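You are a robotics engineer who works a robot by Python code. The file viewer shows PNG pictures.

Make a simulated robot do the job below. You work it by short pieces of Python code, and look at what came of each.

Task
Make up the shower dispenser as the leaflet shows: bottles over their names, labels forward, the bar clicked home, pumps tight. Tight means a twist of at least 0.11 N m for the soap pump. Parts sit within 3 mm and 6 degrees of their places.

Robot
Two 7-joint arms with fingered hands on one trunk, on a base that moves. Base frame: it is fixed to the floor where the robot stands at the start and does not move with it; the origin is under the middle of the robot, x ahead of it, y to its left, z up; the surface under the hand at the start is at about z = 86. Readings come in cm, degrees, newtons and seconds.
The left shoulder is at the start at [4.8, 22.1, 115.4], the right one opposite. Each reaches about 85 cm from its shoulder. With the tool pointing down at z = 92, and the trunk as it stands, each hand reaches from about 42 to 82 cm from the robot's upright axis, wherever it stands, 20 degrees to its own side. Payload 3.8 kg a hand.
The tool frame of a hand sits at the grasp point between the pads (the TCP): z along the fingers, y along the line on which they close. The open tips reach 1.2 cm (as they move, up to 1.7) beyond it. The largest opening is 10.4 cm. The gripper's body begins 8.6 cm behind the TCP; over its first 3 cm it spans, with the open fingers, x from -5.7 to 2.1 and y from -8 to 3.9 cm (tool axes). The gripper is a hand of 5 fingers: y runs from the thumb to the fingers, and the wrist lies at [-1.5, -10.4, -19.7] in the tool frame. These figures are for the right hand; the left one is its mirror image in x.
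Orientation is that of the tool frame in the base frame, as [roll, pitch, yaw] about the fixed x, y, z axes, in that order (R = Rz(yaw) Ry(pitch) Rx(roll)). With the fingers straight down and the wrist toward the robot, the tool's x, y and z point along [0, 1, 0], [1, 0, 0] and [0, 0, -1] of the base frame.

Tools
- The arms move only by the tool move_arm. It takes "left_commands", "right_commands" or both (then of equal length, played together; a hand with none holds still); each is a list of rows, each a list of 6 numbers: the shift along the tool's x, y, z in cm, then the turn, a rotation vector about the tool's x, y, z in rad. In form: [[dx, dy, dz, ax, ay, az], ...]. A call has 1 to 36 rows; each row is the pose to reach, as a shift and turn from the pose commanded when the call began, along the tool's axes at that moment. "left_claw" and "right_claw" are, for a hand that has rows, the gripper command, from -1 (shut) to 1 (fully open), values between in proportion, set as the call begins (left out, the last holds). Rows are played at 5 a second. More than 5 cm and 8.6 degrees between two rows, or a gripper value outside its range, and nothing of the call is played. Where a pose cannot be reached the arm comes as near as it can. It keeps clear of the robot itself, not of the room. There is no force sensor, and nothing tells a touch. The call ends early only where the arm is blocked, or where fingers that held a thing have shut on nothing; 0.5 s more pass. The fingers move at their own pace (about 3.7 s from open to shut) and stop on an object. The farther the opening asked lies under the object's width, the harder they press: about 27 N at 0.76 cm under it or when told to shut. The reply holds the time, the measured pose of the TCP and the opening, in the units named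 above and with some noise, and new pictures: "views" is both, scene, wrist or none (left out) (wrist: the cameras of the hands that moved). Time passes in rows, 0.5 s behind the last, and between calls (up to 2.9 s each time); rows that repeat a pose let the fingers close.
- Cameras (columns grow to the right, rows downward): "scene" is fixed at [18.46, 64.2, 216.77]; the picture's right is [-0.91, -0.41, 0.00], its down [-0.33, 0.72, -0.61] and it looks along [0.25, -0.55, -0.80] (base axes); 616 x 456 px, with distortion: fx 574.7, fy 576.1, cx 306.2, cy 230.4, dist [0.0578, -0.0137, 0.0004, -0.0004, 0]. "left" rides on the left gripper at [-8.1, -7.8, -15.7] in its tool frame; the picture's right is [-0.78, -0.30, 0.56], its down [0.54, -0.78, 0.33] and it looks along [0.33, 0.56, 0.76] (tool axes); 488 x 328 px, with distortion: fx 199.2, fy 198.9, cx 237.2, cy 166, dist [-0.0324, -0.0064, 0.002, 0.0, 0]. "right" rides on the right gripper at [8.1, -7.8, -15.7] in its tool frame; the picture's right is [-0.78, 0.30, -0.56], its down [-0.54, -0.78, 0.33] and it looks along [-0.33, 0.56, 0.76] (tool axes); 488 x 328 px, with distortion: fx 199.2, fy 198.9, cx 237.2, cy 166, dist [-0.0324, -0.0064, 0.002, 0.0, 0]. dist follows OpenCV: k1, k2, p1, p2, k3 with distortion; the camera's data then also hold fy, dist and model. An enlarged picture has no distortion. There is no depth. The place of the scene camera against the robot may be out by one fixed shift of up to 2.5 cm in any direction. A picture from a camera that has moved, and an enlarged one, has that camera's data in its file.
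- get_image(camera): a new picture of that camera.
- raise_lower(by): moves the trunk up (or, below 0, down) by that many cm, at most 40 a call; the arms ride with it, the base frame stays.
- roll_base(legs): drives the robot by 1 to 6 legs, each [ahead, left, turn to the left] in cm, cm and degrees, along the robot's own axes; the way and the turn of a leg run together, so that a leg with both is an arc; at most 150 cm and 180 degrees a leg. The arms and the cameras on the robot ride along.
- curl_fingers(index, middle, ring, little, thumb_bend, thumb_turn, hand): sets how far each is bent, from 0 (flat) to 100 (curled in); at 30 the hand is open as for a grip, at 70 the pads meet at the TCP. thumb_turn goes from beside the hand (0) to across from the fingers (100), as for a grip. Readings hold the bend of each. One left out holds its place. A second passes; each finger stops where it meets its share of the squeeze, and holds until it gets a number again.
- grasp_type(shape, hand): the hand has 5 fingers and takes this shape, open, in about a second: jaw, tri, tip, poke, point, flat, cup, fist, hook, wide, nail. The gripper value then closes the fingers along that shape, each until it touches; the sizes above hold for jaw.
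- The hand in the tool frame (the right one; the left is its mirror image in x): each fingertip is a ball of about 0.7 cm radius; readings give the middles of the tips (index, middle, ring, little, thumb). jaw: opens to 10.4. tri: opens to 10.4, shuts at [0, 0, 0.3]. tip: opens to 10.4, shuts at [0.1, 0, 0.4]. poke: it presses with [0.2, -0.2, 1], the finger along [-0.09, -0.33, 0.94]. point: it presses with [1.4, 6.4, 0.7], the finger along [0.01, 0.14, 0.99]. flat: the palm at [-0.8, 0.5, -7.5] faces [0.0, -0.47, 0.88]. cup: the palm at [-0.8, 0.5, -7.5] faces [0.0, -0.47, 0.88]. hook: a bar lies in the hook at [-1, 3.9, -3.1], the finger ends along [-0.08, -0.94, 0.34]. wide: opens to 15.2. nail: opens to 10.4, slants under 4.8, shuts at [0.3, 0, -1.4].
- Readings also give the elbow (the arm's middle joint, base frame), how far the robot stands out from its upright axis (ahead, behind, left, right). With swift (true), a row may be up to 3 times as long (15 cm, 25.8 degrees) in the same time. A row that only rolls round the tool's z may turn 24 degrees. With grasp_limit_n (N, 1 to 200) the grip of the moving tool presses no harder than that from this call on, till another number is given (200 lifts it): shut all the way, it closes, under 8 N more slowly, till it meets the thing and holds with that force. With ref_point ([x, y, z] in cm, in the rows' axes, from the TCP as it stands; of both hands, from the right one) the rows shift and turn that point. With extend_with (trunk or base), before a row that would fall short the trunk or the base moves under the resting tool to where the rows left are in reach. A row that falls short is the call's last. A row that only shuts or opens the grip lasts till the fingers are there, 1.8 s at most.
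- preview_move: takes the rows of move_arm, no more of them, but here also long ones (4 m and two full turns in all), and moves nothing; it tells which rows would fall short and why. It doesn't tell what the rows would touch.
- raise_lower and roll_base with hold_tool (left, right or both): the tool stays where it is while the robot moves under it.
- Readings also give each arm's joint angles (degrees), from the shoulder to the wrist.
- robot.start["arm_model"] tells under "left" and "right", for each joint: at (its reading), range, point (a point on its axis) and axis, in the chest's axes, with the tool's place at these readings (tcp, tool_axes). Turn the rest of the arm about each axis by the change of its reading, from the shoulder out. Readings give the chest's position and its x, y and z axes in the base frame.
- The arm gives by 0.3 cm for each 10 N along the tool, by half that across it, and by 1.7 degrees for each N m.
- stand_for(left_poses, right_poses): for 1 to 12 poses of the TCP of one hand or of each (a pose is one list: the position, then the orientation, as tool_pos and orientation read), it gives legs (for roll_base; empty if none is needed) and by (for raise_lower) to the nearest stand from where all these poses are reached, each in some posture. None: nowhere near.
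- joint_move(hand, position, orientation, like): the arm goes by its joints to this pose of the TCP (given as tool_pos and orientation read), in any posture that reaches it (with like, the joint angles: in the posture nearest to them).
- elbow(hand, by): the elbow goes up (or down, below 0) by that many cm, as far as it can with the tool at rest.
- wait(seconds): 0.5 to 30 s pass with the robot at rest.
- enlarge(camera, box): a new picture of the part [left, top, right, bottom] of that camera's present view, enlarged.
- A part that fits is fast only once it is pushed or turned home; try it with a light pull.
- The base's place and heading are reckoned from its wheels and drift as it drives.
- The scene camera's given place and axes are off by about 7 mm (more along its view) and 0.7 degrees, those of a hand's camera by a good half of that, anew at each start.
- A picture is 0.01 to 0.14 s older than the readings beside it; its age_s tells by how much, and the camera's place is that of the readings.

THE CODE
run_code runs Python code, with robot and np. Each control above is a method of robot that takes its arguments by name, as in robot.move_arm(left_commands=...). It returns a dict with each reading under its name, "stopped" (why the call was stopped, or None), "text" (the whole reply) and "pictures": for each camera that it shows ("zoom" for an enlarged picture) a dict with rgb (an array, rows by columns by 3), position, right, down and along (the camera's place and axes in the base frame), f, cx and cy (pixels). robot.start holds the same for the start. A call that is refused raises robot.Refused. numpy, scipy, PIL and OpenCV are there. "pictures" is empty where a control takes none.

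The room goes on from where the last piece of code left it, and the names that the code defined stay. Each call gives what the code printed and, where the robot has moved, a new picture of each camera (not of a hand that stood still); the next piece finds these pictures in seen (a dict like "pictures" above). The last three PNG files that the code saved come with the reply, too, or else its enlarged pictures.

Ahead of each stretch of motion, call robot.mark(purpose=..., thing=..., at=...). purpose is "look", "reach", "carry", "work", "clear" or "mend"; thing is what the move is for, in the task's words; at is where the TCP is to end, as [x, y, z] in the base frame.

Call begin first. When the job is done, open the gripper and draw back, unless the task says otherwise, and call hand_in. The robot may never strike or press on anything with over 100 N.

Request:
begin()

```text
The code runs in /workdir/runs/start0.
time_s: 0.0
left_tool_pos: [46.66, 14.32, 124.3]
left_orientation: [-179.9, 0.1, 90.1]
left_finger_gap: 10.39
left_shape: jaw
left_bend: [30.0, 30.0, 30.0, 30.0, 30.0, 97.0]
left_fingertips: [[-0.58, 5.79, 0.29], [1.08, 5.84, 0.44], [2.75, 5.97, -0.06], [4.29, 5.69, -1.92], [-0.02, -5.88, 0.27]]
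left_joint angles: [108.1, 38.8, -50.6, 104.0, 73.8, -115.2, 54.6]
left_elbow: [28.44, 38.62, 121.6]
right_tool_pos: [45.15, -31.71, 120.5]
right_orientation: [180.0, 0.0, 90.0]
right_finger_gap: 10.38
right_shape: jaw
right_bend: [30.0, 30.0, 30.0, 30.0, 30.0, 97.0]
right_fingertips: [[0.63, 5.86, 0.25], [-1.11, 5.91, 0.37], [-2.82, 5.89, 0.01], [-4.3, 5.64, -1.9], [-0.04, -5.88, 0.2]]
right_joint angles: [84.9, 62.8, -27.5, 110.2, -104.8, 111.3, -147.2]
right_elbow: [19.52, -47.64, 114.64]
trunk travel left (down, up): [-23.2, 22.5]
robot x, y, heading: [-0.24, -0.36, 0.1]
stands out: [54.2, 39.1, 46.5, 55.3]
chest position: [0.9, -0.01, 115.84]
chest axes: [[0.9911, 0.0, -0.1334], [0.0, 1.0, 0.0], [0.1334, 0.0, 0.9911]]
at 0 s; pictures: scene, right, left
```

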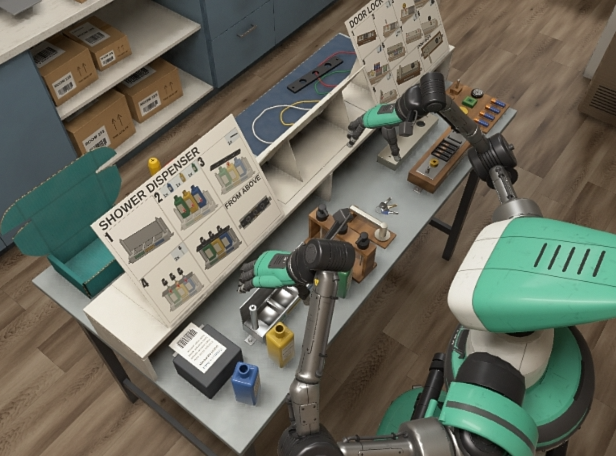

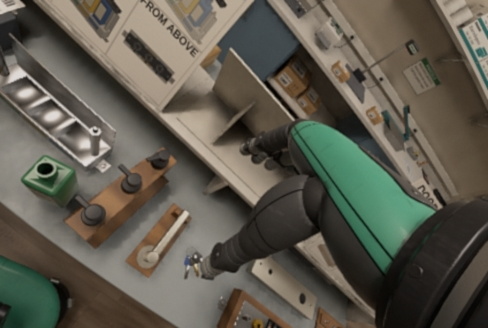

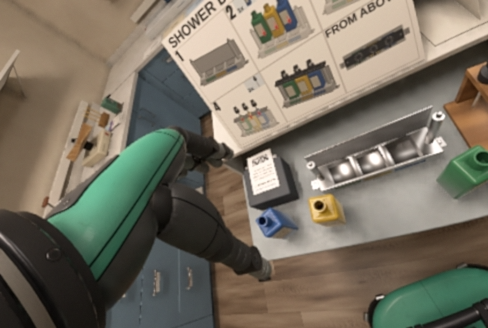

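```python
from PIL import Image
import json
def save(p,name): Image.fromarray(p['rgb']).save(name)
print(robot.start.keys())
print(robot.start['arm_model'])
r=robot.enlarge(camera='scene',box=[85,110,290,330]); save(r['pictures']['zoom'],'a.png')
print(r['text']); print({k:v for k,v in r['pictures']['zoom'].items() if k!='rgb'}, r['pictures']['zoom']['rgb'].shape)
r=robot.enlarge(camera='left',box=[160,0,430,160]); save(r['pictures']['zoom'],'b.png')
r=robot.enlarge(camera='left',box=[240,90,488,250]); save(r['pictures']['zoom'],'c.png')
```

```text
dict_keys(['stopped', 'text', 'time_s', 'left_tool_pos', 'left_orientation', 'left_finger_gap', 'left_shape', 'left_bend', 'left_fingertips', 'left_joint angles', 'left_elbow', 'right_tool_pos', 'right_orientation', 'right_finger_gap', 'right_shape', 'right_bend', 'right_fingertips', 'right_joint angles', 'right_elbow', 'trunk travel left (down, up)', 'robot x, y, heading', 'stands out', 'chest position', 'chest axes', 'pictures', 'arm_model'])
{'left': {'at': [108.09, 38.79, -50.62, 104.05, 73.81, -115.17, 54.58], 'range': [[-66.0, 170.0], [-23.0, 147.0], [-147.0, 147.0], [2.0, 144.0], [-164.0, 164.0], [-115.0, 115.0], [-172.0, 172.0]], 'point': [[3.97, 15.21, 0.02], [3.97, 22.11, 0.02], [10.46, 27.6, 2.14], [26.38, 38.63, 9.32], [29.49, 32.26, 17.61], [31.17, 15.84, 32.6], [35.04, 15.84, 28.69]], 'axis': [[0.0, -1.0, 0.0], [-0.3107, 0.0, 0.9505], [-0.7409, -0.6265, -0.2421], [0.6179, -0.4946, -0.6112], [-0.0755, 0.7365, -0.6722], [-0.5793, -0.5811, -0.5716], [-0.7025, 0.0002, 0.7117]], 'slides': [False, False, False, False, False, False, False], 'tcp': [44.14, 14.33, 14.44], 'tool_axes': [[-0.0012, 1.0, -0.0014], [0.9912, 0.0013, 0.1327], [0.1327, -0.0012, -0.9912]]}, 'right': {'at': [84.88, 62.79, -27.5, 110.19, -104.8, 111.33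, -147.17], 'range': [[-66.0, 170.0], [-23.0, 147.0], [-147.0, 147.0], [2.0, 144.0], [-164.0, 164.0], [-115.0, 115.0], [-172.0, 172.0]], 'point': [[3.97, -15.2, 0.02], [3.97, -22.11, 0.02], [7.96, -29.9, -0.33], [18.71, -47.45, 1.34], [23.63, -44.4, 10.58], [30.34, -33.14, 28.62], [34.21, -33.14, 24.71]], 'axis': [[0.0, -1.0, 0.0], [-0.089, 0.0, -0.996], [0.4554, -0.8894, -0.0407], [-0.7446, -0.4055, 0.5302], [0.3008, 0.5051, 0.8089], [-0.3858, 0.8402, -0.3812], [0.703, 0.0002, -0.7112]], 'slides': [False, False, False, False, False, False, False], 'tcp': [43.32, -31.63, 10.47], 'tool_axes': [[-0.0002, 1.0, 0.0], [0.9911, 0.0002, 0.1334], [0.1334, 0.0, -0.9911]]}}
2.08 times; it has an f, cx and cy of its own
{'position': array([ 18.46,  64.2 , 216.77]), 'right': array([-0.9116, -0.4111,  0.    ]), 'down': array([-0.3268,  0.7247, -0.6066]), 'along': array([ 0.2494, -0.553 , -0.795 ]), 'f': 1195.6, 'cx': 552.9, 'cy': 249.3, 'age_s': 0.133} (456, 616, 3)
at 0 s; pictures: a.png, b.png, c.png
```

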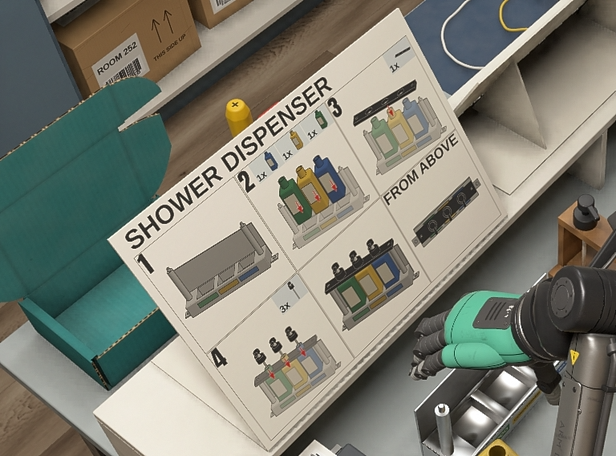

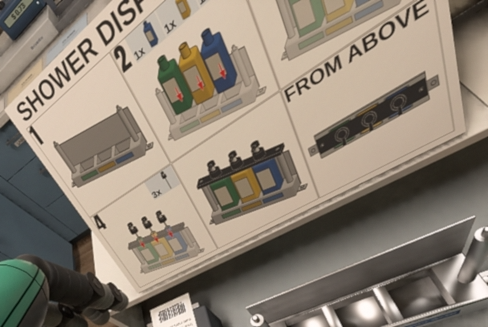

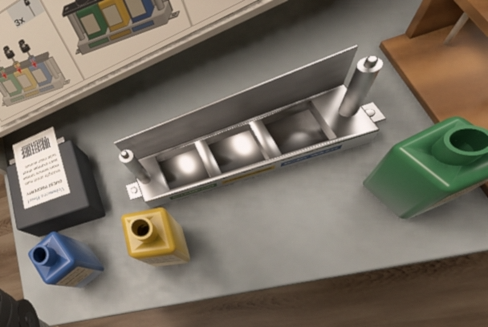

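```python
def Z(cam,box,name=None):
    r=robot.enlarge(camera=cam,box=box); p=r['pictures']['zoom']
    if name: save(p,name)
    return p
def sheet(ps,name,cols=2):
    ims=[p['rgb'] if isinstance(p,dict) else p for p in ps]
    h=max(i.shape[0] for i in ims); w=max(i.shape[1] for i in ims)
    rows=(len(ims)+cols-1)//cols
    S=np.zeros((rows*h,cols*w,3),np.uint8)
    for k,i in enumerate(ims):
        S[(k//cols)*h:(k//cols)*h+i.shape[0],(k%cols)*w:(k%cols)*w+i.shape[1]]=i
    Image.fromarray(S).save(name)
sheet([Z('scene',b) for b in ([105,205,185,270],[150,170,225,235],[195,135,265,200],[150,250,220,320])],'a.png')
sheet([Z('scene',b) for b in ([190,220,250,270],[225,185,285,240],[300,190,410,290],[220,270,330,410])],'b.png')
sheet([Z('left',b) for b in ([235,0,315,55],[270,55,350,110],[335,20,420,80],[220,80,300,145])],'c.png')
```

```text
at 0 s; pictures: a.png, b.png, c.png
```

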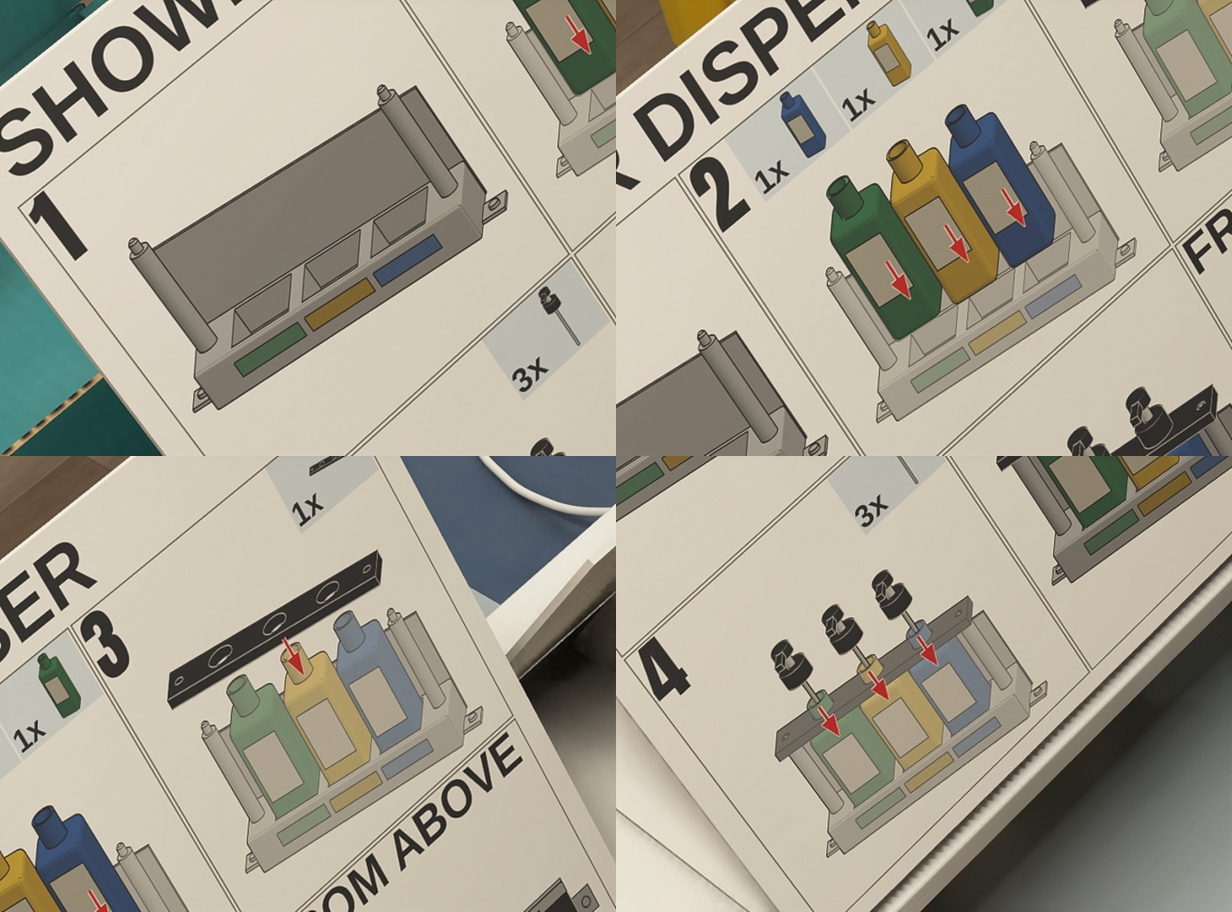

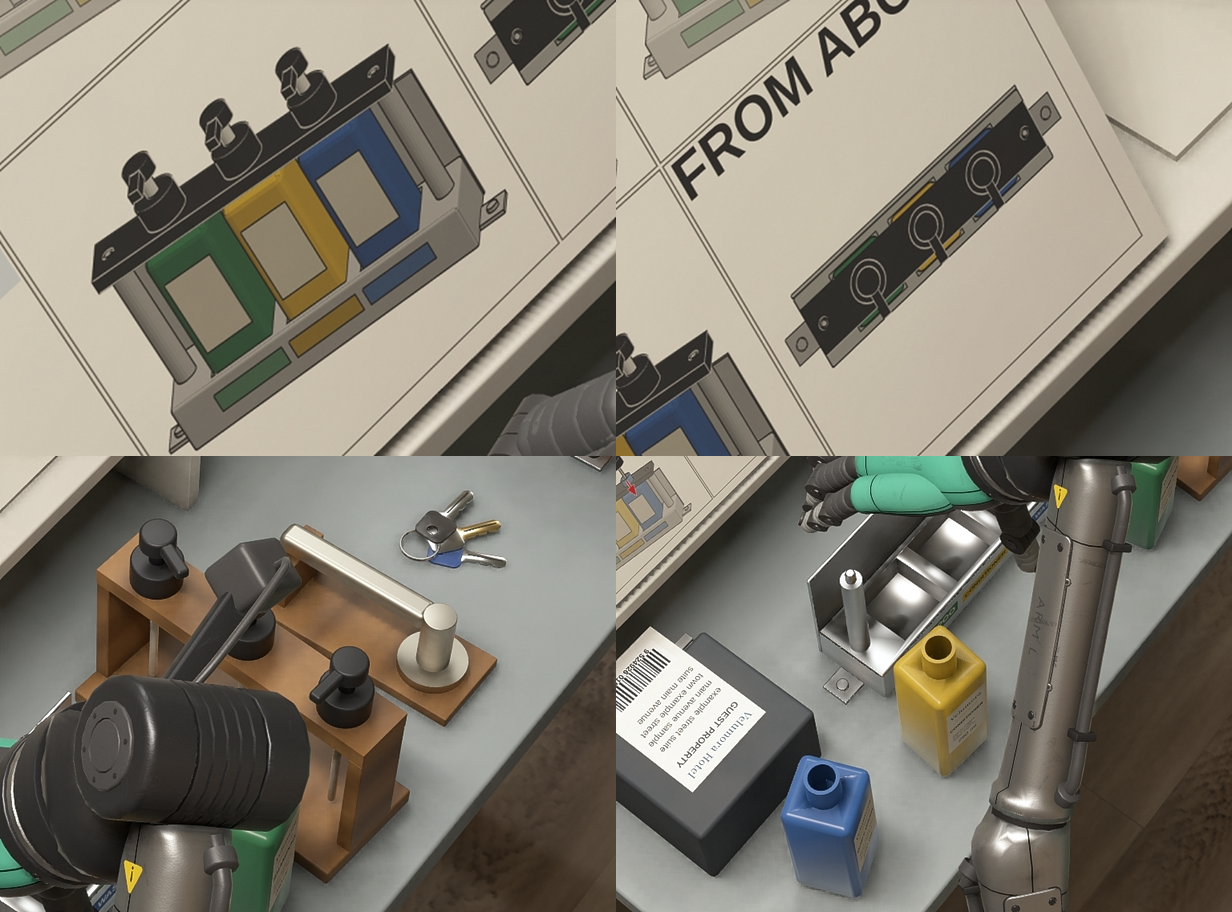

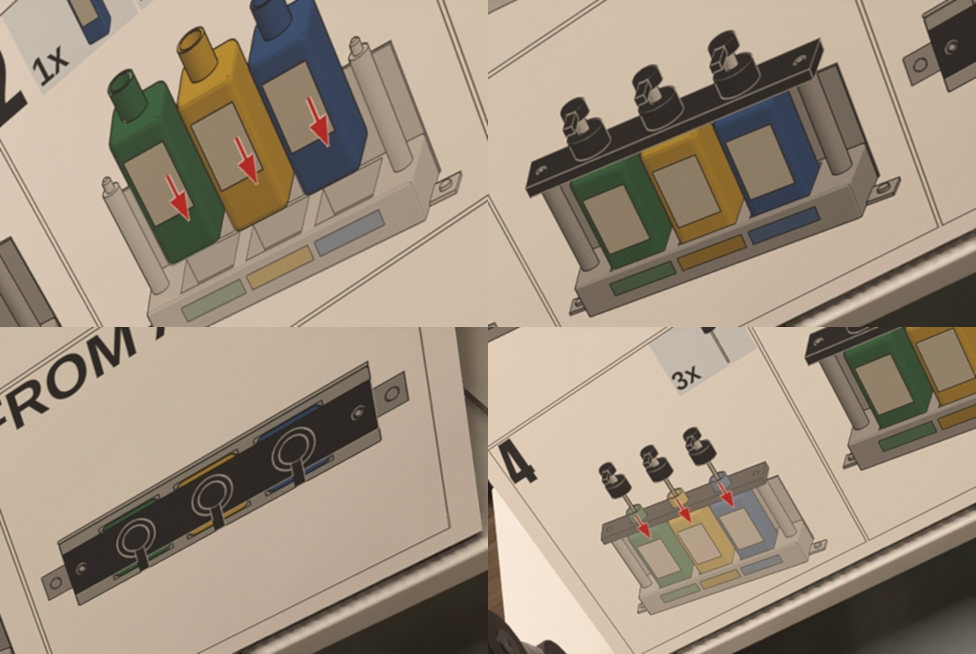

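```python
sheet([Z('scene',b) for b in ([275,35,365,105],[220,20,400,160],[370,70,520,220],[160,310,270,410])],'a.png')
sheet([Z('right',b) for b in ([0,40,130,180],[10,135,110,215],[60,135,200,255],[110,190,230,290])],'b.png')
sheet([Z('left',b) for b in ([295,125,385,200],[370,95,460,175],[420,130,488,205],[245,180,355,245])],'c.png')
```

```text
at 0 s; pictures: a.png, b.png, c.png
```

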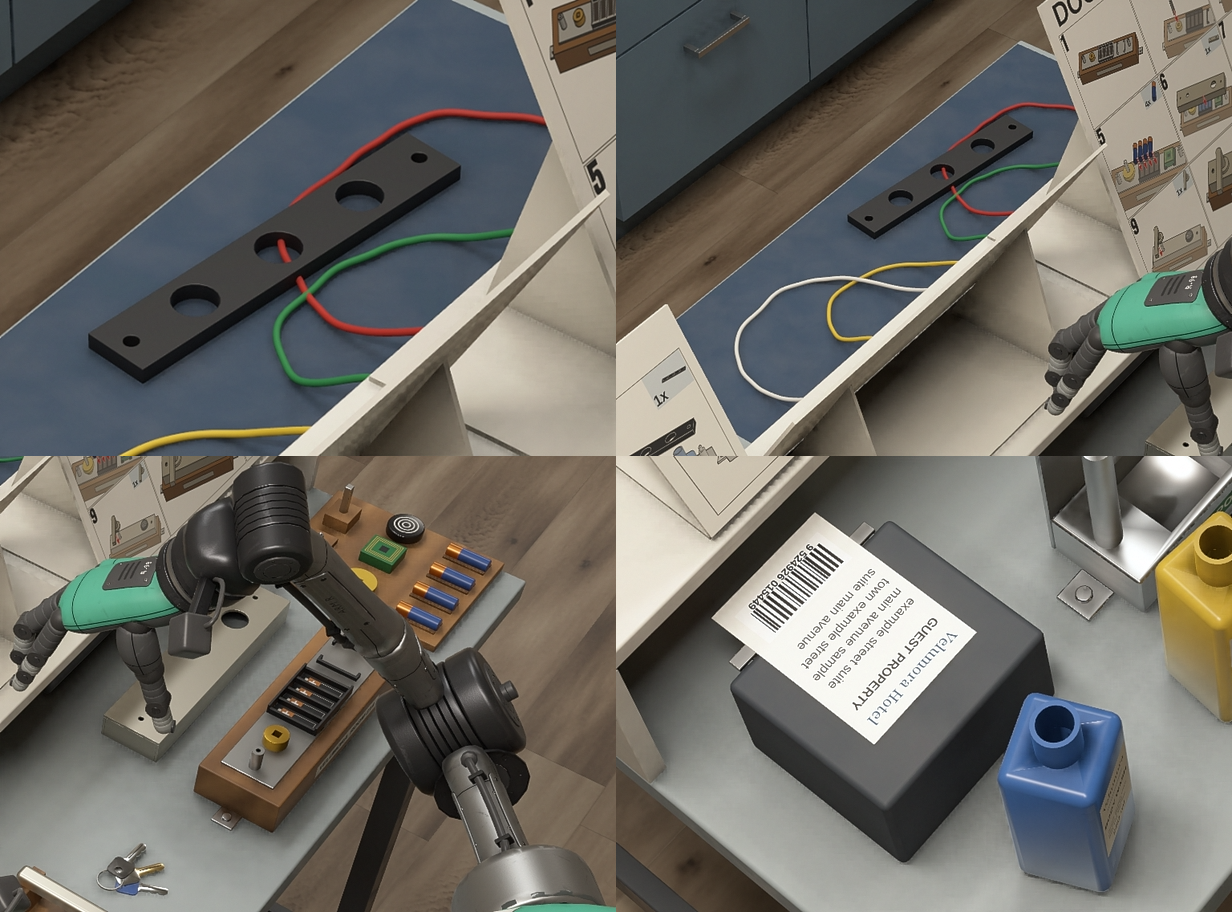

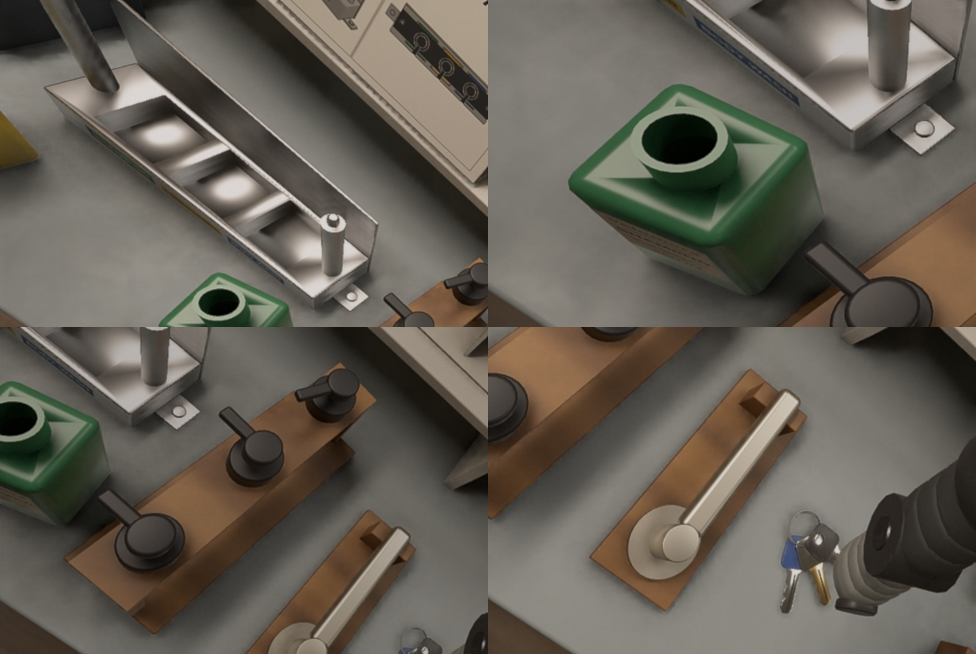

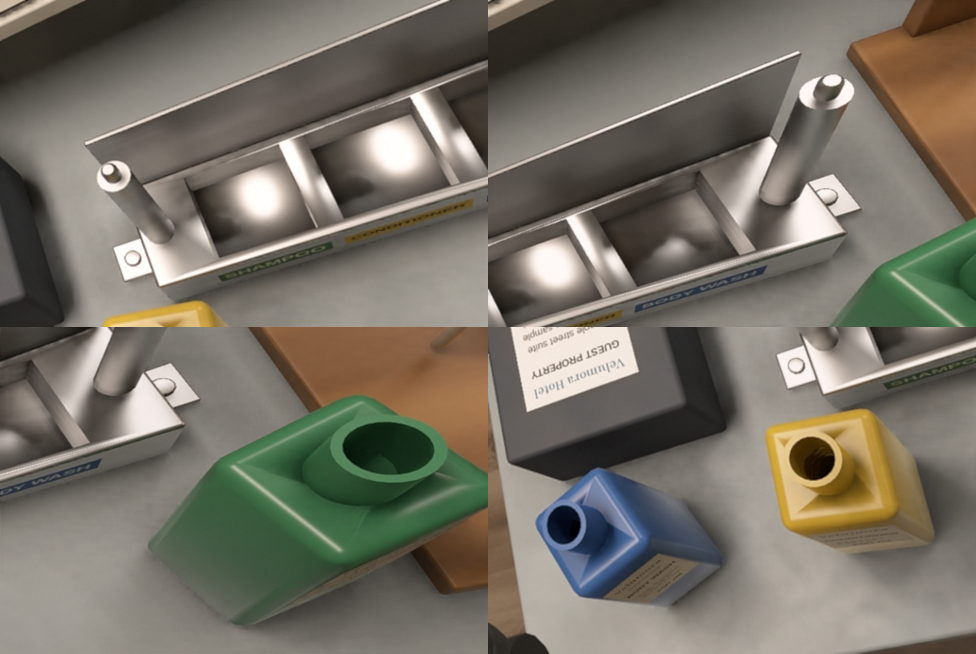

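```python
import cv2
from scipy.spatial.transform import Rotation as Rot
np.set_printoptions(precision=2,suppress=True,linewidth=160)
def ray(p,u,v):
    fx=p.get('f'); fy=p.get('fy',fx)
    if p.get('dist') is not None:
        K=np.array([[fx,0,p['cx']],[0,fy,p['cy']],[0,0,1.]])
        x,y=cv2.undistortPoints(np.array([[[u,v]]],float),K,np.array(p['dist'],float))[0,0]
    else:
        x=(u-p['cx'])/fx; y=(v-p['cy'])/fy
    d=np.array(p['right'])*x+np.array(p['down'])*y+np.array(p['along'])
    return np.array(p['position'],float),d/np.linalg.norm(d)
def onz(p,u,v,z):
    o,d=ray(p,u,v); return o+d*(z-o[2])/d[2]
def proj(p,X):
    X=np.atleast_2d(X)-np.array(p['position'])
    c=np.stack([X@np.array(p['right']),X@np.array(p['down']),X@np.array(p['along'])],1)
    fx=p.get('f'); fy=p.get('fy',fx)
    K=np.array([[fx,0,p['cx']],[0,fy,p['cy']],[0,0,1.]])
    dist=np.array(p['dist'],float) if p.get('dist') is not None else np.zeros(5)
    uv,_=cv2.projectPoints(c,np.zeros(3),np.zeros(3),K,dist)
    return uv[:,0,:]
def tri(*obs):
    A=np.zeros((3,3)); b=np.zeros(3); R=[]
    for p,u,v in obs:
        o,d=ray(p,u,v); M=np.eye(3)-np.outer(d,d); A+=M; b+=M@o; R.append((o,d))
    X=np.linalg.solve(A,b)
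    return X,[round(float(np.linalg.norm(np.cross(X-o,d))),2) for o,d in R]
S0=robot.get_image(camera='scene')['pictures']['scene']
L0=robot.get_image(camera='left')['pictures']['left']
R0=robot.get_image(camera='right')['pictures']['right']
for p in (S0,L0,R0): print({k:v for k,v in p.items() if k!='rgb'})
for n,uv in dict(barL=(290,88),barR=(339,59),matfar=(338,33),tableNL=(240,455),tableNR=(517,112),tableFL=(33,279),farEdge=(240,110)).items():
    print(n,onz(S0,*uv,86))
def up(p,name,k=2):
    Image.fromarray(p['rgb']).resize((p['rgb'].shape[1]*k,p['rgb'].shape[0]*k),Image.LANCZOS).save(name)
up(S0,'a.png');up(R0,'b.png');up(L0,'c.png')
```

```text
{'position': array([ 18.46,  64.2 , 216.77]), 'right': array([-0.91, -0.41,  0.  ]), 'down': array([-0.33,  0.72, -0.61]), 'along': array([ 0.25, -0.55, -0.8 ]), 'f': 574.7, 'cx': 306.2, 'cy': 230.4, 'fy': 576.1, 'dist': array([ 0.06, -0.01,  0.  , -0.  ,  0.  ]), 'model': 'radial', 'age_s': 0.133}
{'position': array([ 38.76,   6.33, 140.03]), 'right': array([-0.29, -0.78, -0.56]), 'down': array([-0.78,  0.53, -0.33]), 'along': array([ 0.55,  0.33, -0.76]), 'f': 199.2, 'cx': 237.2, 'cy': 166.0, 'fy': 198.9, 'dist': array([-0.03, -0.01,  0.  ,  0.  ,  0.  ]), 'model': 'radial', 'age_s': 0.119}
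{'position': array([ 37.4 , -23.48, 136.22]), 'right': array([ 0.3 , -0.78,  0.56]), 'down': array([-0.78, -0.53, -0.33]), 'along': array([ 0.55, -0.33, -0.76]), 'f': 199.2, 'cx': 237.2, 'cy': 166.0, 'fy': 198.9, 'dist': array([-0.03, -0.01,  0.  ,  0.  ,  0.  ]), 'model': 'radial', 'age_s': 0.138}
barL [ 90.48 -81.66  86.  ]
barR [  81.01 -103.88   86.  ]
matfar [  87.47 -118.57   86.  ]
tableNL [47.32 35.45 86.  ]
tableNR [  15.46 -101.37   86.  ]
tableFL [118.99  17.83  86.  ]
farEdge [101.03 -64.26  86.  ]
at 0 s; pictures: a.png, b.png, c.png
```

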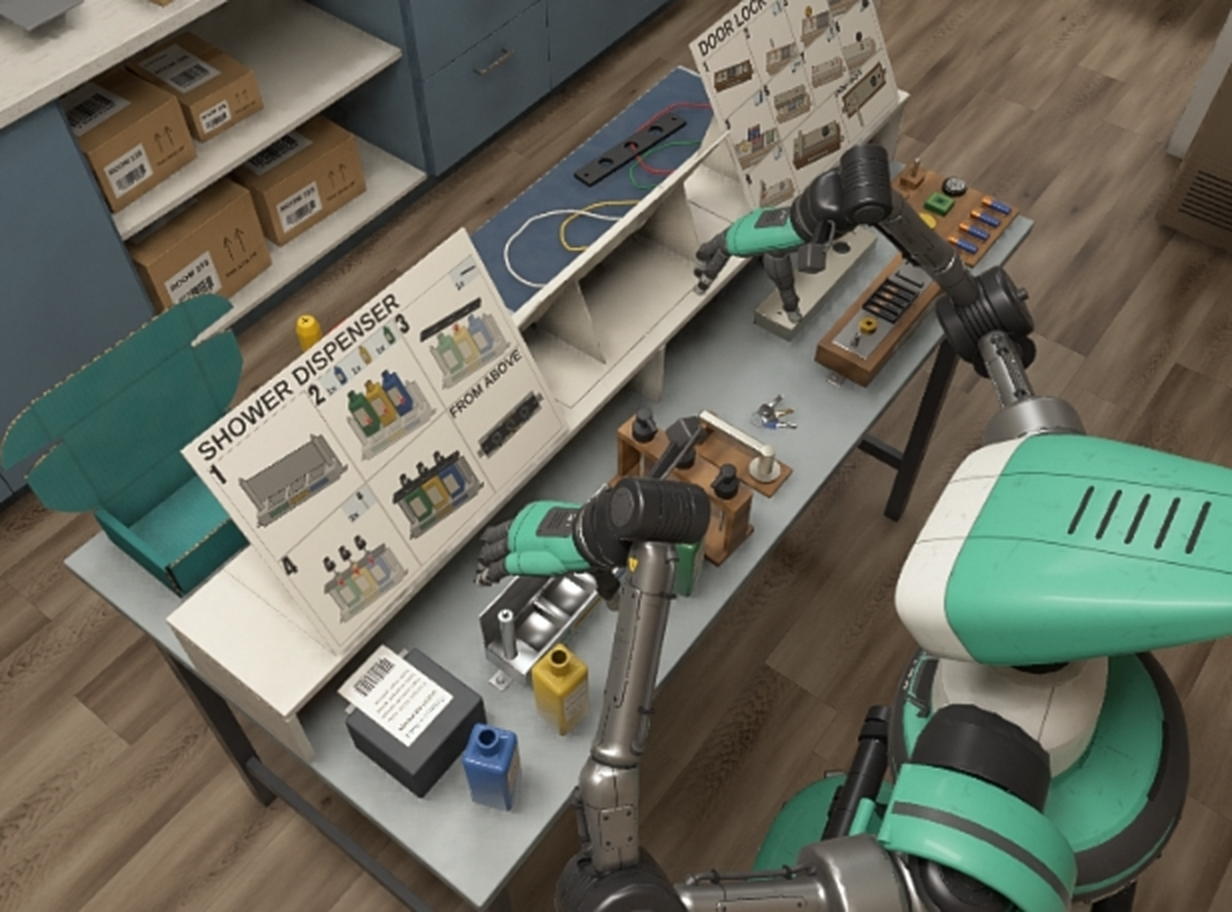

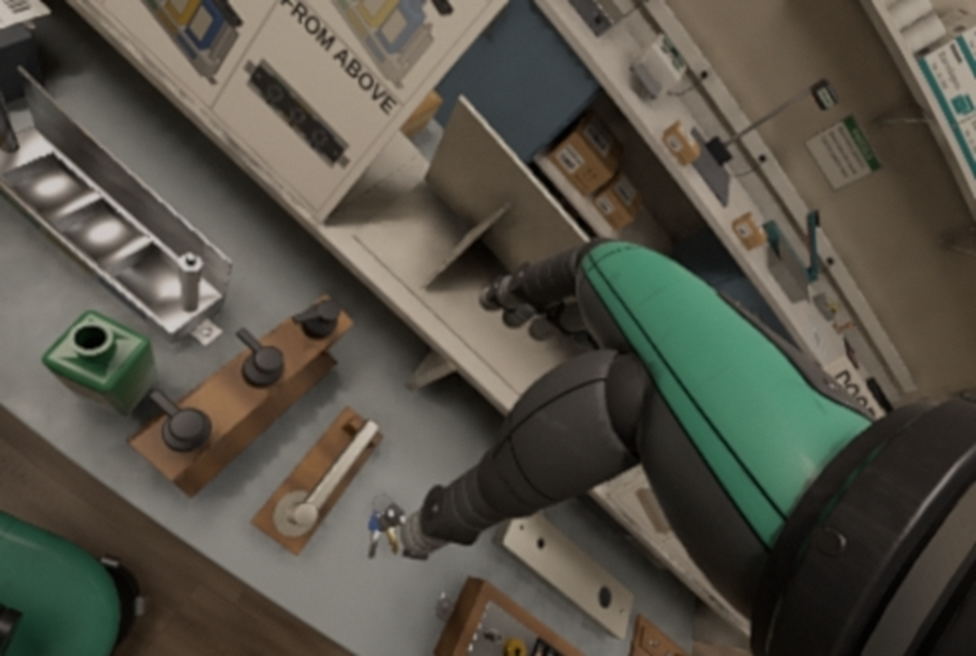

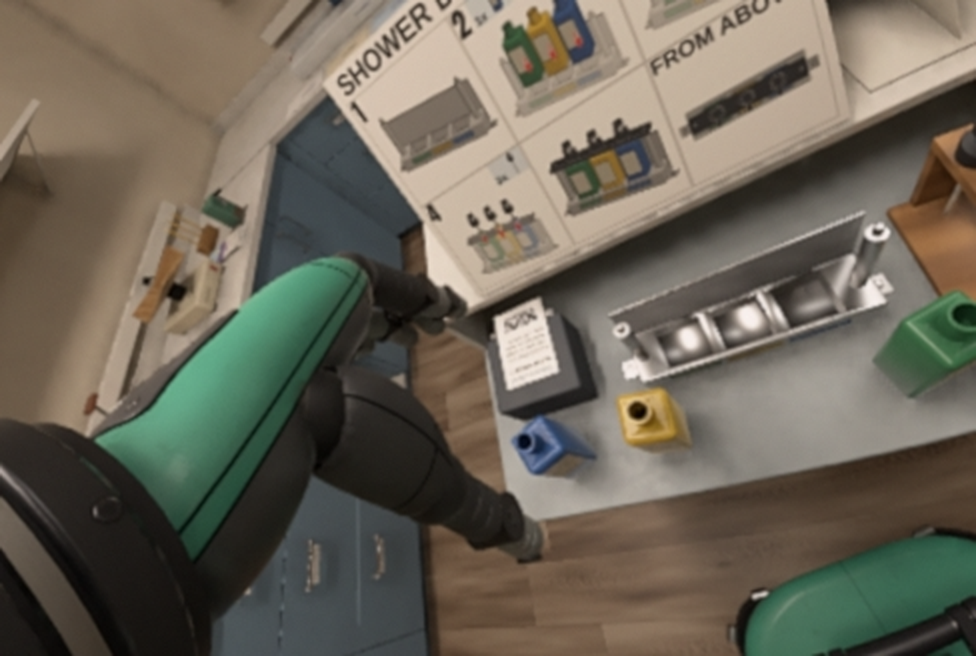

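```python
import time,pickle
SIZE={'scene':(616,456),'left':(488,328),'right':(488,328)}
F0={'scene':574.7,'left':199.2,'right':199.2}
def hires(cam,box=None,k=4):
    W,H=SIZE[cam]
    if box is None: box=[0,0,W,H]
    w,h=W/k,H/k
    nx=max(1,int(np.ceil((box[2]-box[0]-w)/(w*0.85)))+1); ny=max(1,int(np.ceil((box[3]-box[1]-h)/(h*0.85)))+1)
    xs=np.linspace(box[0],max(box[0],box[2]-w),nx); ys=np.linspace(box[1],max(box[1],box[3]-h),ny)
    ps=[]
    for y in ys:
        for x in xs:
            x=min(x,W-w); y=min(y,H-h)
            ps.append(Z(cam,[int(round(x)),int(round(y)),int(round(x+w)),int(round(y+h))]))
    f=F0[cam]*k
    x0=min(-p['cx']/p['f'] for p in ps); x1=max((W-1-p['cx'])/p['f'] for p in ps)
    y0=min(-p['cy']/p['f'] for p in ps); y1=max((H-1-p['cy'])/p['f'] for p in ps)
    OW,OH=int((x1-x0)*f),int((y1-y0)*f); cx,cy=-x0*f,-y0*f
    acc=np.zeros((OH,OW,3),np.float32); wt=np.zeros((OH,OW),np.float32)
    yy,xx=np.mgrid[0:H,0:W]; w0=(np.minimum(np.minimum(xx,W-1-xx),np.minimum(yy,H-1-yy))).astype(np.float32)
    for p in ps:
        s=f/p['f']; M=np.array([[s,0,cx-s*p['cx']],[0,s,cy-s*p['cy']]])
        ww=cv2.warpAffine(w0,M,(OW,OH)); acc+=cv2.warpAffine(p['rgb'].astype(np.float32),M,(OW,OH),flags=cv2.INTER_CUBIC)*ww[...,None]; wt+=ww
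    out=dict(rgb=np.clip(acc/np.maximum(wt,1e-6)[...,None],0,255).astype(np.uint8),f=f,cx=cx,cy=cy,cam=cam)
    for key in ('position','right','down','along'): out[key]=np.mean([p[key] for p in ps],0)
    out['spread']=np.std([p['position'] for p in ps],0); out['n']=len(ps)
    return out
t=time.time()
HL0=hires('left',[200,60,488,300],4); HR0=hires('right',[0,20,300,300],4); HS0=hires('scene',[150,170,420,440],4)
print(time.time()-t,[ (h['rgb'].shape,h['spread'],h['n']) for h in (HL0,HR0,HS0)])
save(HL0,'a.png');save(HR0,'b.png');save(HS0,'c.png')
```

```text
15.065047264099121 [((1119, 1306, 3), array([0., 0., 0.]), 12), ((1282, 1355, 3), array([0., 0., 0.]), 12), ((1072, 1076, 3), array([0., 0., 0.]), 6)]
at 0 s; pictures: a.png, b.png, c.png
```

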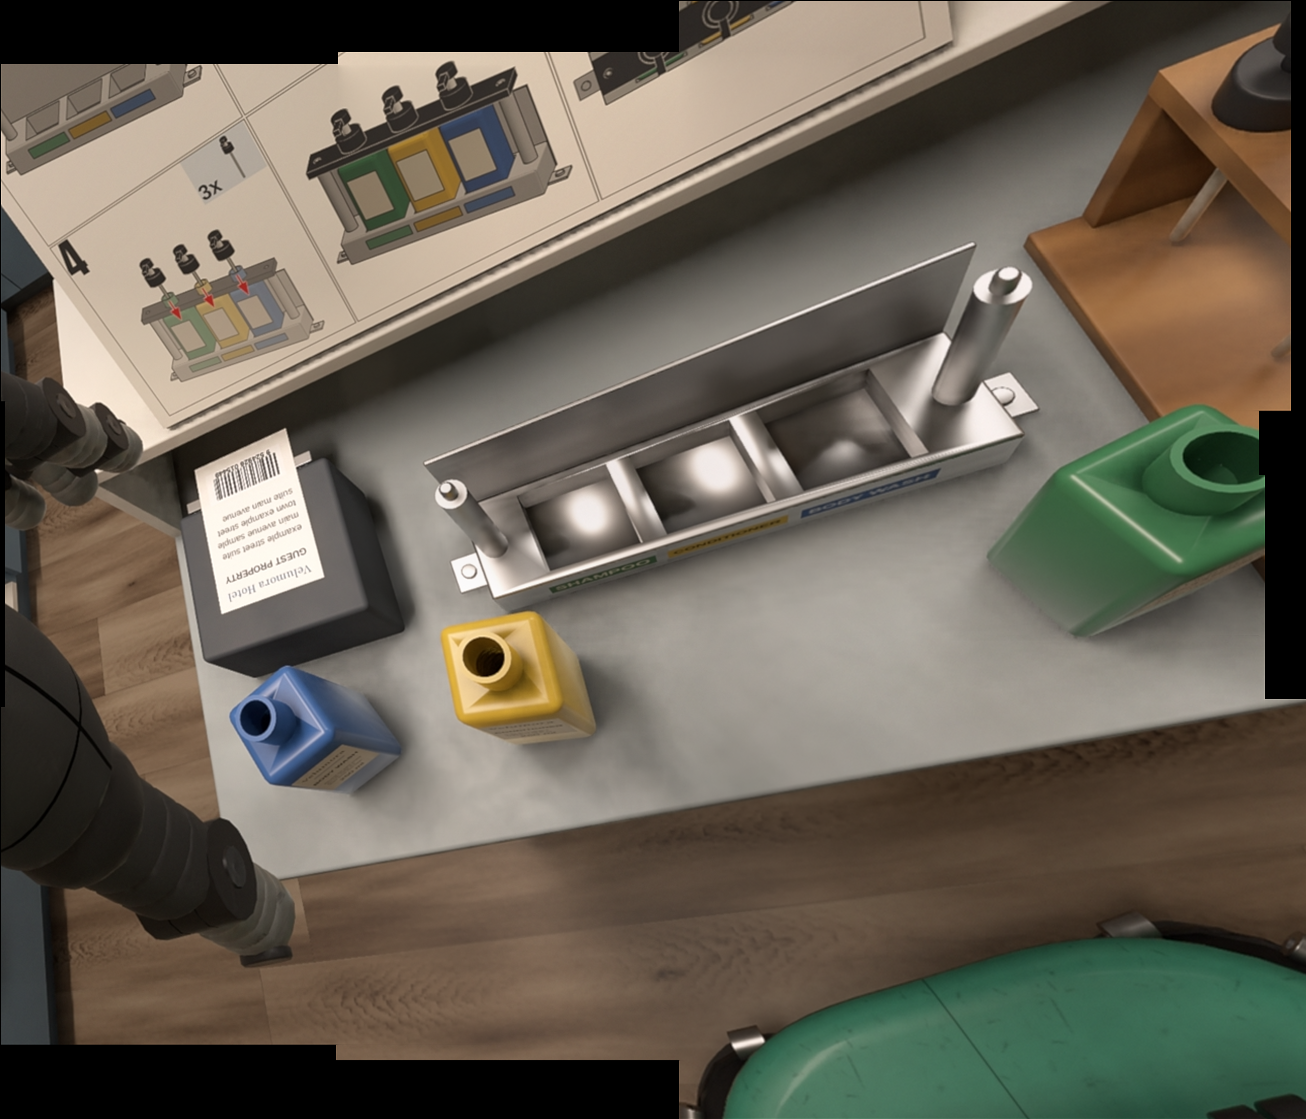

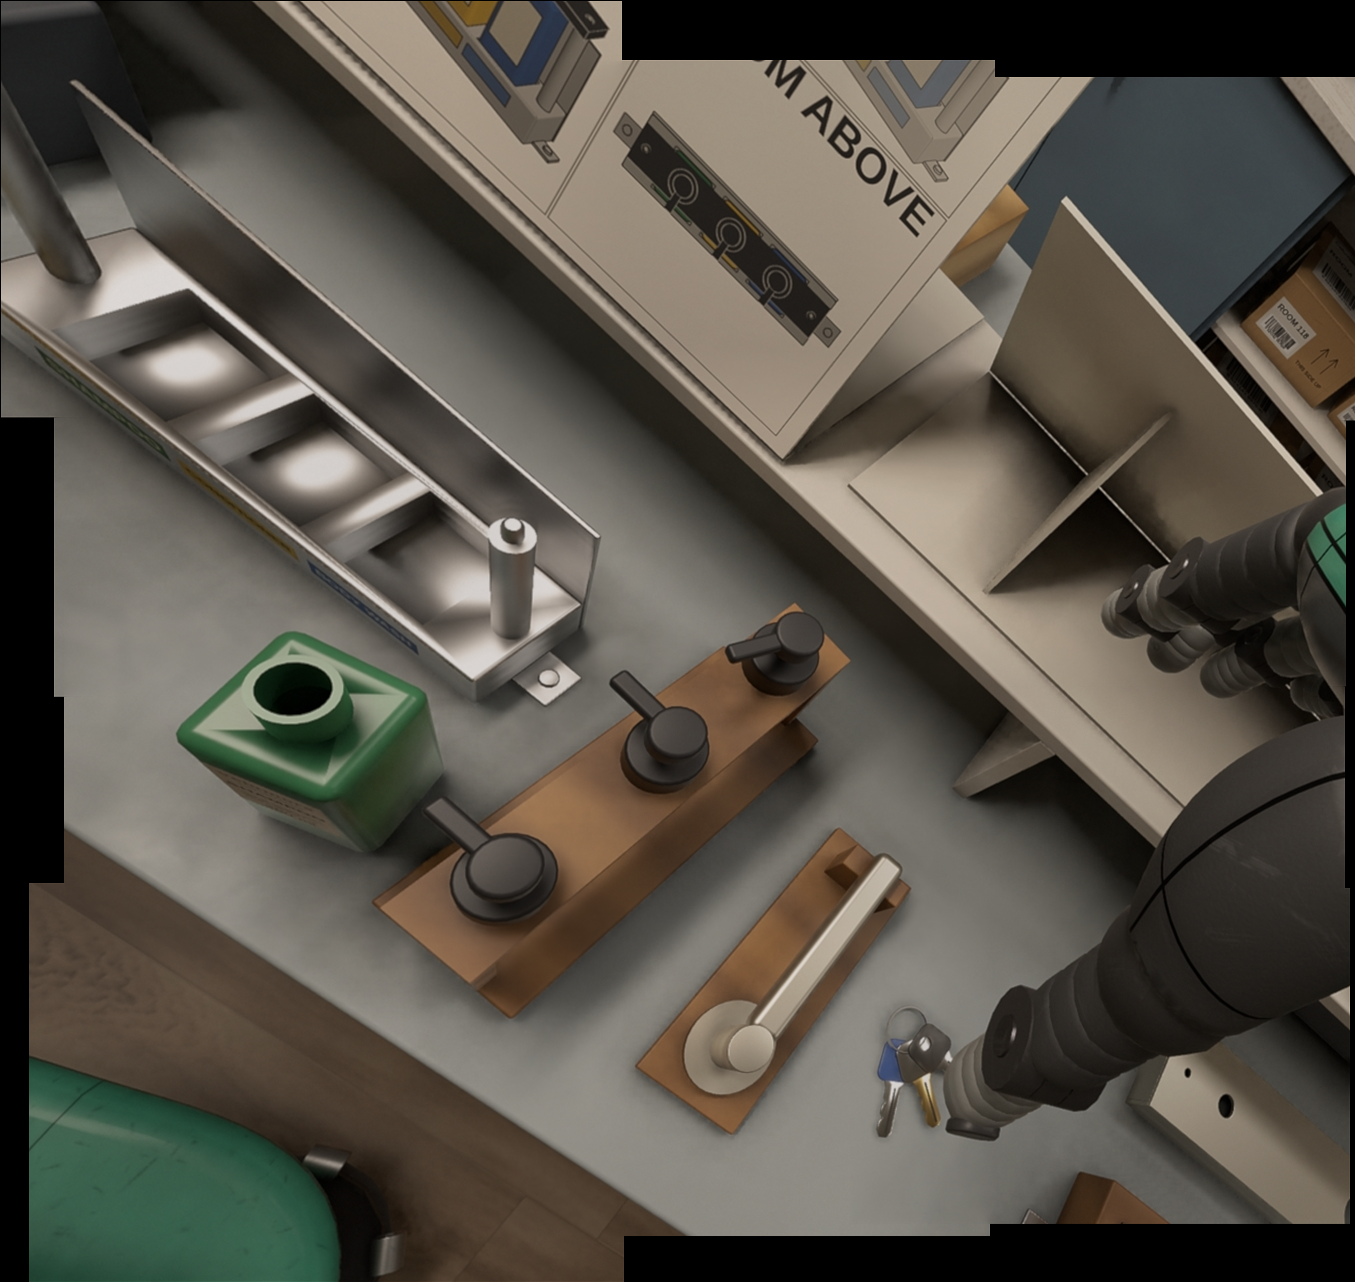

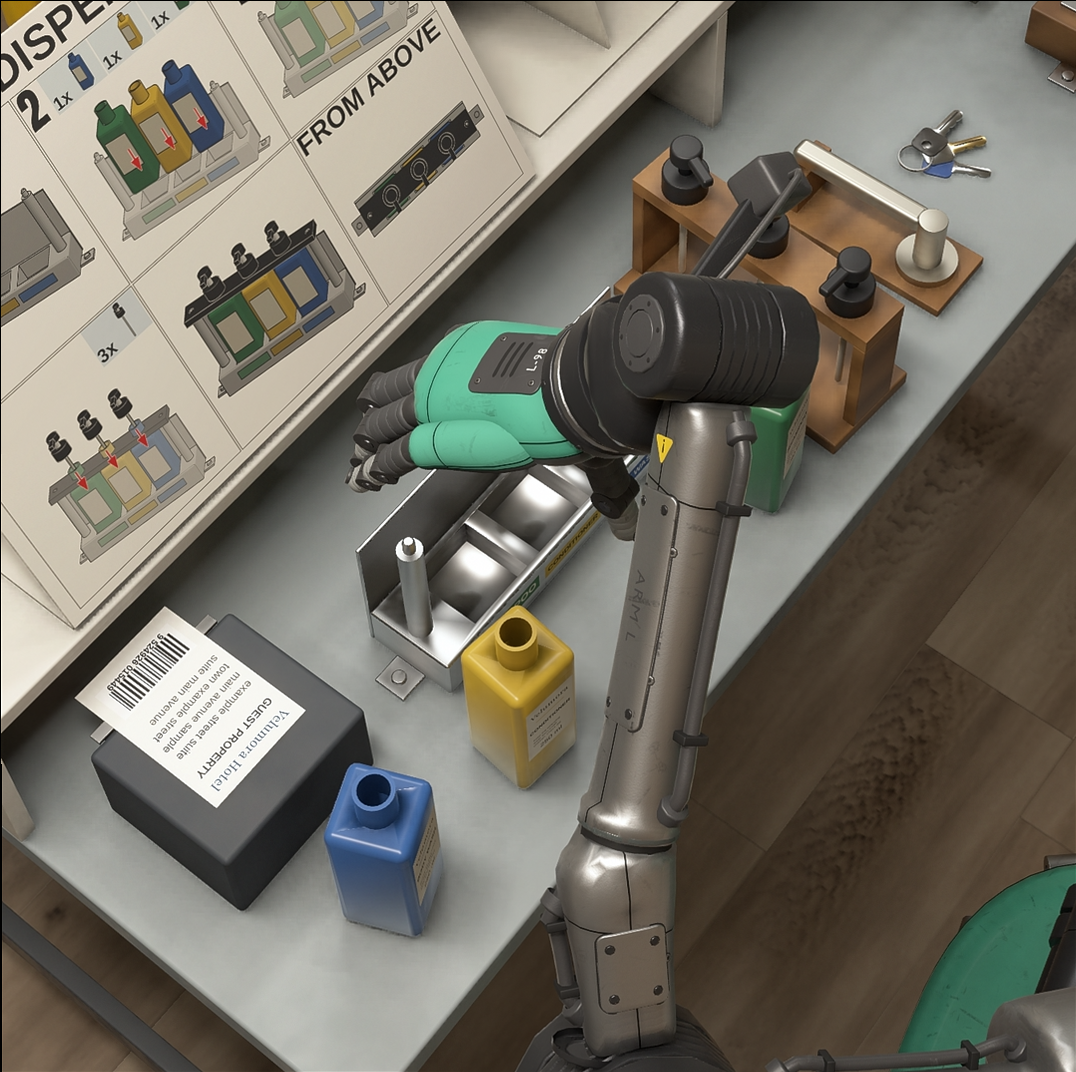

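```python
from scipy.optimize import least_squares
PICS={'L0':HL0,'R0':HR0,'S0':HS0}
OBS={
'pinL':{'L0':(448,488),'S0':(409,543)},
'pinR':{'L0':(1008,274),'R0':(512,525)},
'scrL':{'L0':(469,571),'S0':(399,676)},
'scrR':{'L0':(1003,395),'R0':(548,678)},
'bpL':{'L0':(426,463),'R0':(74,82),'S0':(357,549)},
'bpR':{'L0':(974,244),'R0':(598,537)},
'Y':{'L0':(486,656),'S0':(516,628)},
'B':{'L0':(257,717),'S0':(373,790)},
'G':{'L0':(1223,457),'R0':(293,688)},
'trFR':{'L0':(1022,434),'R0':(475,681)},
'trFL':{'L0':(495,598),'S0':(447,668)},
'P1':{'R0':(505,868),'S0':(854,260)},
'P3':{'R0':(800,634),'S0':(686,147)},
'hand':{'R0':(751,1047),'S0':(932,221)},
'lf3':{'L0':(924,39),'R0':(776,434),'S0':(523,176)},
'lf2':{'L0':(599,200),'R0':(548,215),'S0':(388,305)},
'lf1':{'L0':(356,321),'S0':(240,450)},
'lf0':{'L0':(169,414),'S0':(81,607)},
'ring':{'R0':(906,1026),'S0':(913,158)},
'hb':{'R0':(733,1133),'S0':(983,257)},
'shelf':{'R0':(849,486),'S0':(540,135)},
}
for n,o in OBS.items(): print(n,*tri(*[(PICS[k],*uv) for k,uv in o.items()]))
CAL={c:np.zeros(6) for c in SIZE}   # in camera axes: shift cm, rotvec rad
def fix(p,cal=None,extra=None):
    c=(CAL if cal is None else cal)[p['cam']]
    if extra is not None: c=c+extra
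    Rm=np.stack([p['right'],p['down'],p['along']],1)
    U,_,Vt=np.linalg.svd(Rm); Rm=U@Vt
    R2=Rm@Rot.from_rotvec(c[3:]).as_matrix()
    q=dict(p); q['position']=p['position']+Rm@c[:3]; q['right'],q['down'],q['along']=R2.T
    return q
def pj(p,X):
    X=np.atleast_2d(X)-p['position']; z=X@p['along']
    return np.stack([p['cx']+p['f']*(X@p['right'])/z,p['cy']+p['f']*(X@p['down'])/z],1)
def bundle(cons=None,verbose=True):
    names=[n for n in OBS if len(OBS[n])>1]; cams=list(SIZE); pk=[k for k in PICS if PICS[k]['cam']!='scene']
    X0=[tri(*[(fix(PICS[k]),*uv) for k,uv in OBS[n].items()])[0] for n in names]
    x0=np.concatenate([CAL[c] for c in cams]+[np.zeros(6*len(pk))]+X0)
    def un(x):
        cal={c:x[6*i:6*i+6] for i,c in enumerate(cams)}; ex={k:x[18+6*i:24+6*i] for i,k in enumerate(pk)}
        return cal,ex,dict(zip(names,x[18+6*len(pk):].reshape(-1,3)))
    def res(x):
        cal,ex,P=un(x); r=[]
        F={k:fix(p,cal,ex.get(k)) for k,p in PICS.items()}
        for n in names:
            for k,uv in OBS[n].items(): r+=list((pj(F[k],P[n])[0]-uv)/1.0)
        for c in cams:
            s=(1.5,0.012) if c=='scene' else (0.3,0.005)
            r+=list(cal[c][:3]/s[0])+list(cal[c][3:]/s[1])
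        for k in pk: r+=list(ex[k][:3]/0.05)+list(ex[k][3:]/0.0012)
        if cons: r+=cons(P,cal)
        return np.array(r)
    s=least_squares(res,x0,loss='soft_l1',f_scale=2,x_scale='jac')
    cal,ex,P=un(s.x)
    CAL.update(cal)
    if verbose:
        for c in cams: print(c,cal[c][:3],np.degrees(cal[c][3:]))
        for n in names: print(n,P[n],{k:np.round(pj(fix(PICS[k],cal,ex.get(k)),P[n])[0]-uv,1).tolist() for k,uv in OBS[n].items()})
    return P,ex
def cons(P,cal):
    return [(P[a][2]-P[b][2])/0.05 for a,b in (('pinL','pinR'),('scrL','scrR'),('bpL','bpR'),('Y','B'),('Y','G'),('trFR','trFL'),('P1','P3'),('lf0','lf3'),('lf1','lf2'),('lf0','lf1'))]
P,EX=bundle(cons)
```

```text
pinL [57.5   8.11 99.99] [0.16, 0.16]
pinR [ 52.49 -13.1  102.11] [0.02, 0.02]
scrL [58.04 10.4  86.57] [0.05, 0.05]
scrR [ 51.89 -15.36  89.39] [0.02, 0.02]
bpL [60.46  8.8  98.59] [0.42, 0.27, 0.29]
bpR [ 55.42 -14.84  99.06] [0.02, 0.02]
Y [ 49.16  10.72 100.3 ] [0.03, 0.03]
B [ 51.82  22.69 100.36] [0.12, 0.12]
G [ 43.76 -12.24 102.38] [0.02, 0.02]
trFR [ 49.37 -13.57  91.91] [0.0, 0.0]
trFL [54.86  9.74 89.05] [0.05, 0.05]
P1 [ 41.16 -20.42 101.71] [0.41, 0.41]
P3 [ 54.13 -24.01 102.77] [0.5, 0.5]
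hand [ 39.53 -33.16  91.55] [0.53, 0.53]
lf3 [ 62.87 -18.   102.43] [0.24, 0.39, 0.63]
lf2 [ 65.78  -5.34 102.31] [0.17, 0.29, 0.38]
lf1 [ 68.95   7.33 101.47] [0.12, 0.12]
lf0 [ 71.72  20.16 101.5 ] [0.03, 0.03]
ring [ 43.7  -41.85  86.84] [0.68, 0.68]
hb [ 35.97 -35.58  86.32] [0.52, 0.52]
shelf [ 63.5  -21.99 101.52] [0.4, 0.4]
scene [ 1.49 -0.52  0.36] [ 0.08 -0.76 -1.14]
left [-0.15 -0.02 -0.09] [ 0.02 -0.09  0.31]
right [-0.05  0.05  0.15] [-0.26  0.27 -0.21]
pinL [ 57.06   8.24 101.38] {'L0': [-0.5, 0.8], 'S0': [0.1, -1.3]}
pinR [ 52.66 -13.29 101.4 ] {'L0': [-0.2, 0.2], 'R0': [0.2, 0.3]}
scrL [57.56 10.53 88.22] {'L0': [-0.4, -0.0], 'S0': [0.3, -0.2]}
scrR [ 52.09 -15.62  88.22] {'L0': [0.0, 0.6], 'R0': [0.4, -0.2]}
bpL [60.56  8.59 98.34] {'L0': [-0.3, -0.5], 'R0': [0.2, -0.1], 'S0': [0.8, 1.0]}
bpR [ 55.63 -15.06  98.33] {'L0': [0.2, -0.2], 'R0': [-0.2, -0.2]}
Y [ 48.84  10.75 101.7 ] {'L0': [0.6, -1.0], 'S0': [0.1, 2.0]}
B [ 51.38  22.46 101.68] {'L0': [-0.5, 0.4], 'S0': [0.1, -0.7]}
G [ 43.79 -12.39 101.7 ] {'L0': [0.1, 0.1], 'R0': [0.0, -0.3]}
trFR [ 49.52 -13.78  90.84] {'L0': [-0.2, -0.0], 'R0': [0.1, 0.2]}
trFL [54.4   9.88 90.83] {'L0': [-0.3, 0.1], 'S0': [0.2, -0.2]}
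P1 [ 41.4  -20.76 102.64] {'R0': [-0.1, -0.2], 'S0': [0.3, -0.3]}
P3 [ 54.6  -24.44 102.65] {'R0': [0.3, -0.0], 'S0': [0.0, 0.6]}
hand [ 39.86 -33.05  93.21] {'R0': [0.0, -0.0], 'S0': [0.0, 0.0]}
lf3 [ 63.38 -18.41 101.92] {'L0': [-0.3, -0.2], 'R0': [-1.1, 0.8], 'S0': [-0.5, -1.7]}
lf2 [ 66.16  -5.58 101.89] {'L0': [0.6, -0.7], 'R0': [-0.6, -0.1], 'S0': [-0.5, 0.1]}
lf1 [ 68.84   7.39 101.9 ] {'L0': [0.2, 0.1], 'S0': [-0.2, -0.0]}
lf0 [ 71.46  20.16 101.92] {'L0': [0.9, 0.5], 'S0': [-0.7, -0.0]}
ring [ 44.04 -41.6   88.4 ] {'R0': [-0.0, 0.0], 'S0': [-0.0, -0.0]}
hb [ 36.4  -35.3   88.43] {'R0': [0.0, 0.4], 'S0': [-0.6, -0.0]}
shelf [ 64.17 -22.46 101.01] {'R0': [0.6, -0.4], 'S0': [0.5, 0.9]}
at 0 s; pictures: none, as the robot has not moved
```

```python
def ortho(p,c,yaw,z,w,h,s=40,grid=1):
    # picture up = heading yaw (deg), picture right = to the right of it
    a=np.radians(yaw); fw=np.array([np.cos(a),np.sin(a),0]); rt=np.array([np.sin(a),-np.cos(a),0])
    W,H=int(w*s),int(h*s); yy,xx=np.mgrid[0:H,0:W]
    X=np.array([c[0],c[1],z])+((xx-W/2)/s)[...,None]*rt+((H/2-yy)/s)[...,None]*fw
    uv=pj(p,X.reshape(-1,3)).reshape(H,W,2).astype(np.float32)
    im=cv2.remap(p['rgb'],uv[...,0],uv[...,1],cv2.INTER_CUBIC)
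    im[((X-p['position'])@p['along'])<=0]=0
    if grid:
        for i in np.arange(-int(w/2/grid),int(w/2/grid)+1)*grid:
            for j in np.arange(-int(h/2/grid),int(h/2/grid)+1)*grid:
                cv2.circle(im,(int(W/2+i*s),int(H/2+j*s)),2 if (i==0 or j==0) else 1,(255,0,0) if (i==0 or j==0) else (0,255,255),-1)
    return im
def FP(k): return fix(PICS[k],None,EX.get(k))
TC=(P['pinL']+P['pinR'])/2; d=P['pinL']-P['pinR']; TY=np.degrees(np.arctan2(d[1],d[0]))-90
print(TC,TY,np.linalg.norm(d))
sheet([ortho(FP(k),TC,TY,90.84,30,9) for k in ('L0','R0','S0')],'a.png',1)
sheet([ortho(FP(k),P[n],y,99.4,8,8,50) for n,k,y in (('Y','L0',-12),('B','L0',-40),('G','R0',0),('Y','S0',-12),('B','S0',-40),('G','L0',0))],'b.png',3)
sheet([ortho(FP(k),P[n],y,87.8,8,8,50) for n,k,y in (('Y','L0',-12),('B','L0',-40),('G','R0',0),('Y','S0',-12),('B','S0',-40),('G','L0',0))],'c.png',3)
```

```text
[ 54.86  -2.53 101.39] -11.571904798132962 21.972600043164668
at 0 s; pictures: a.png, b.png, c.png
```

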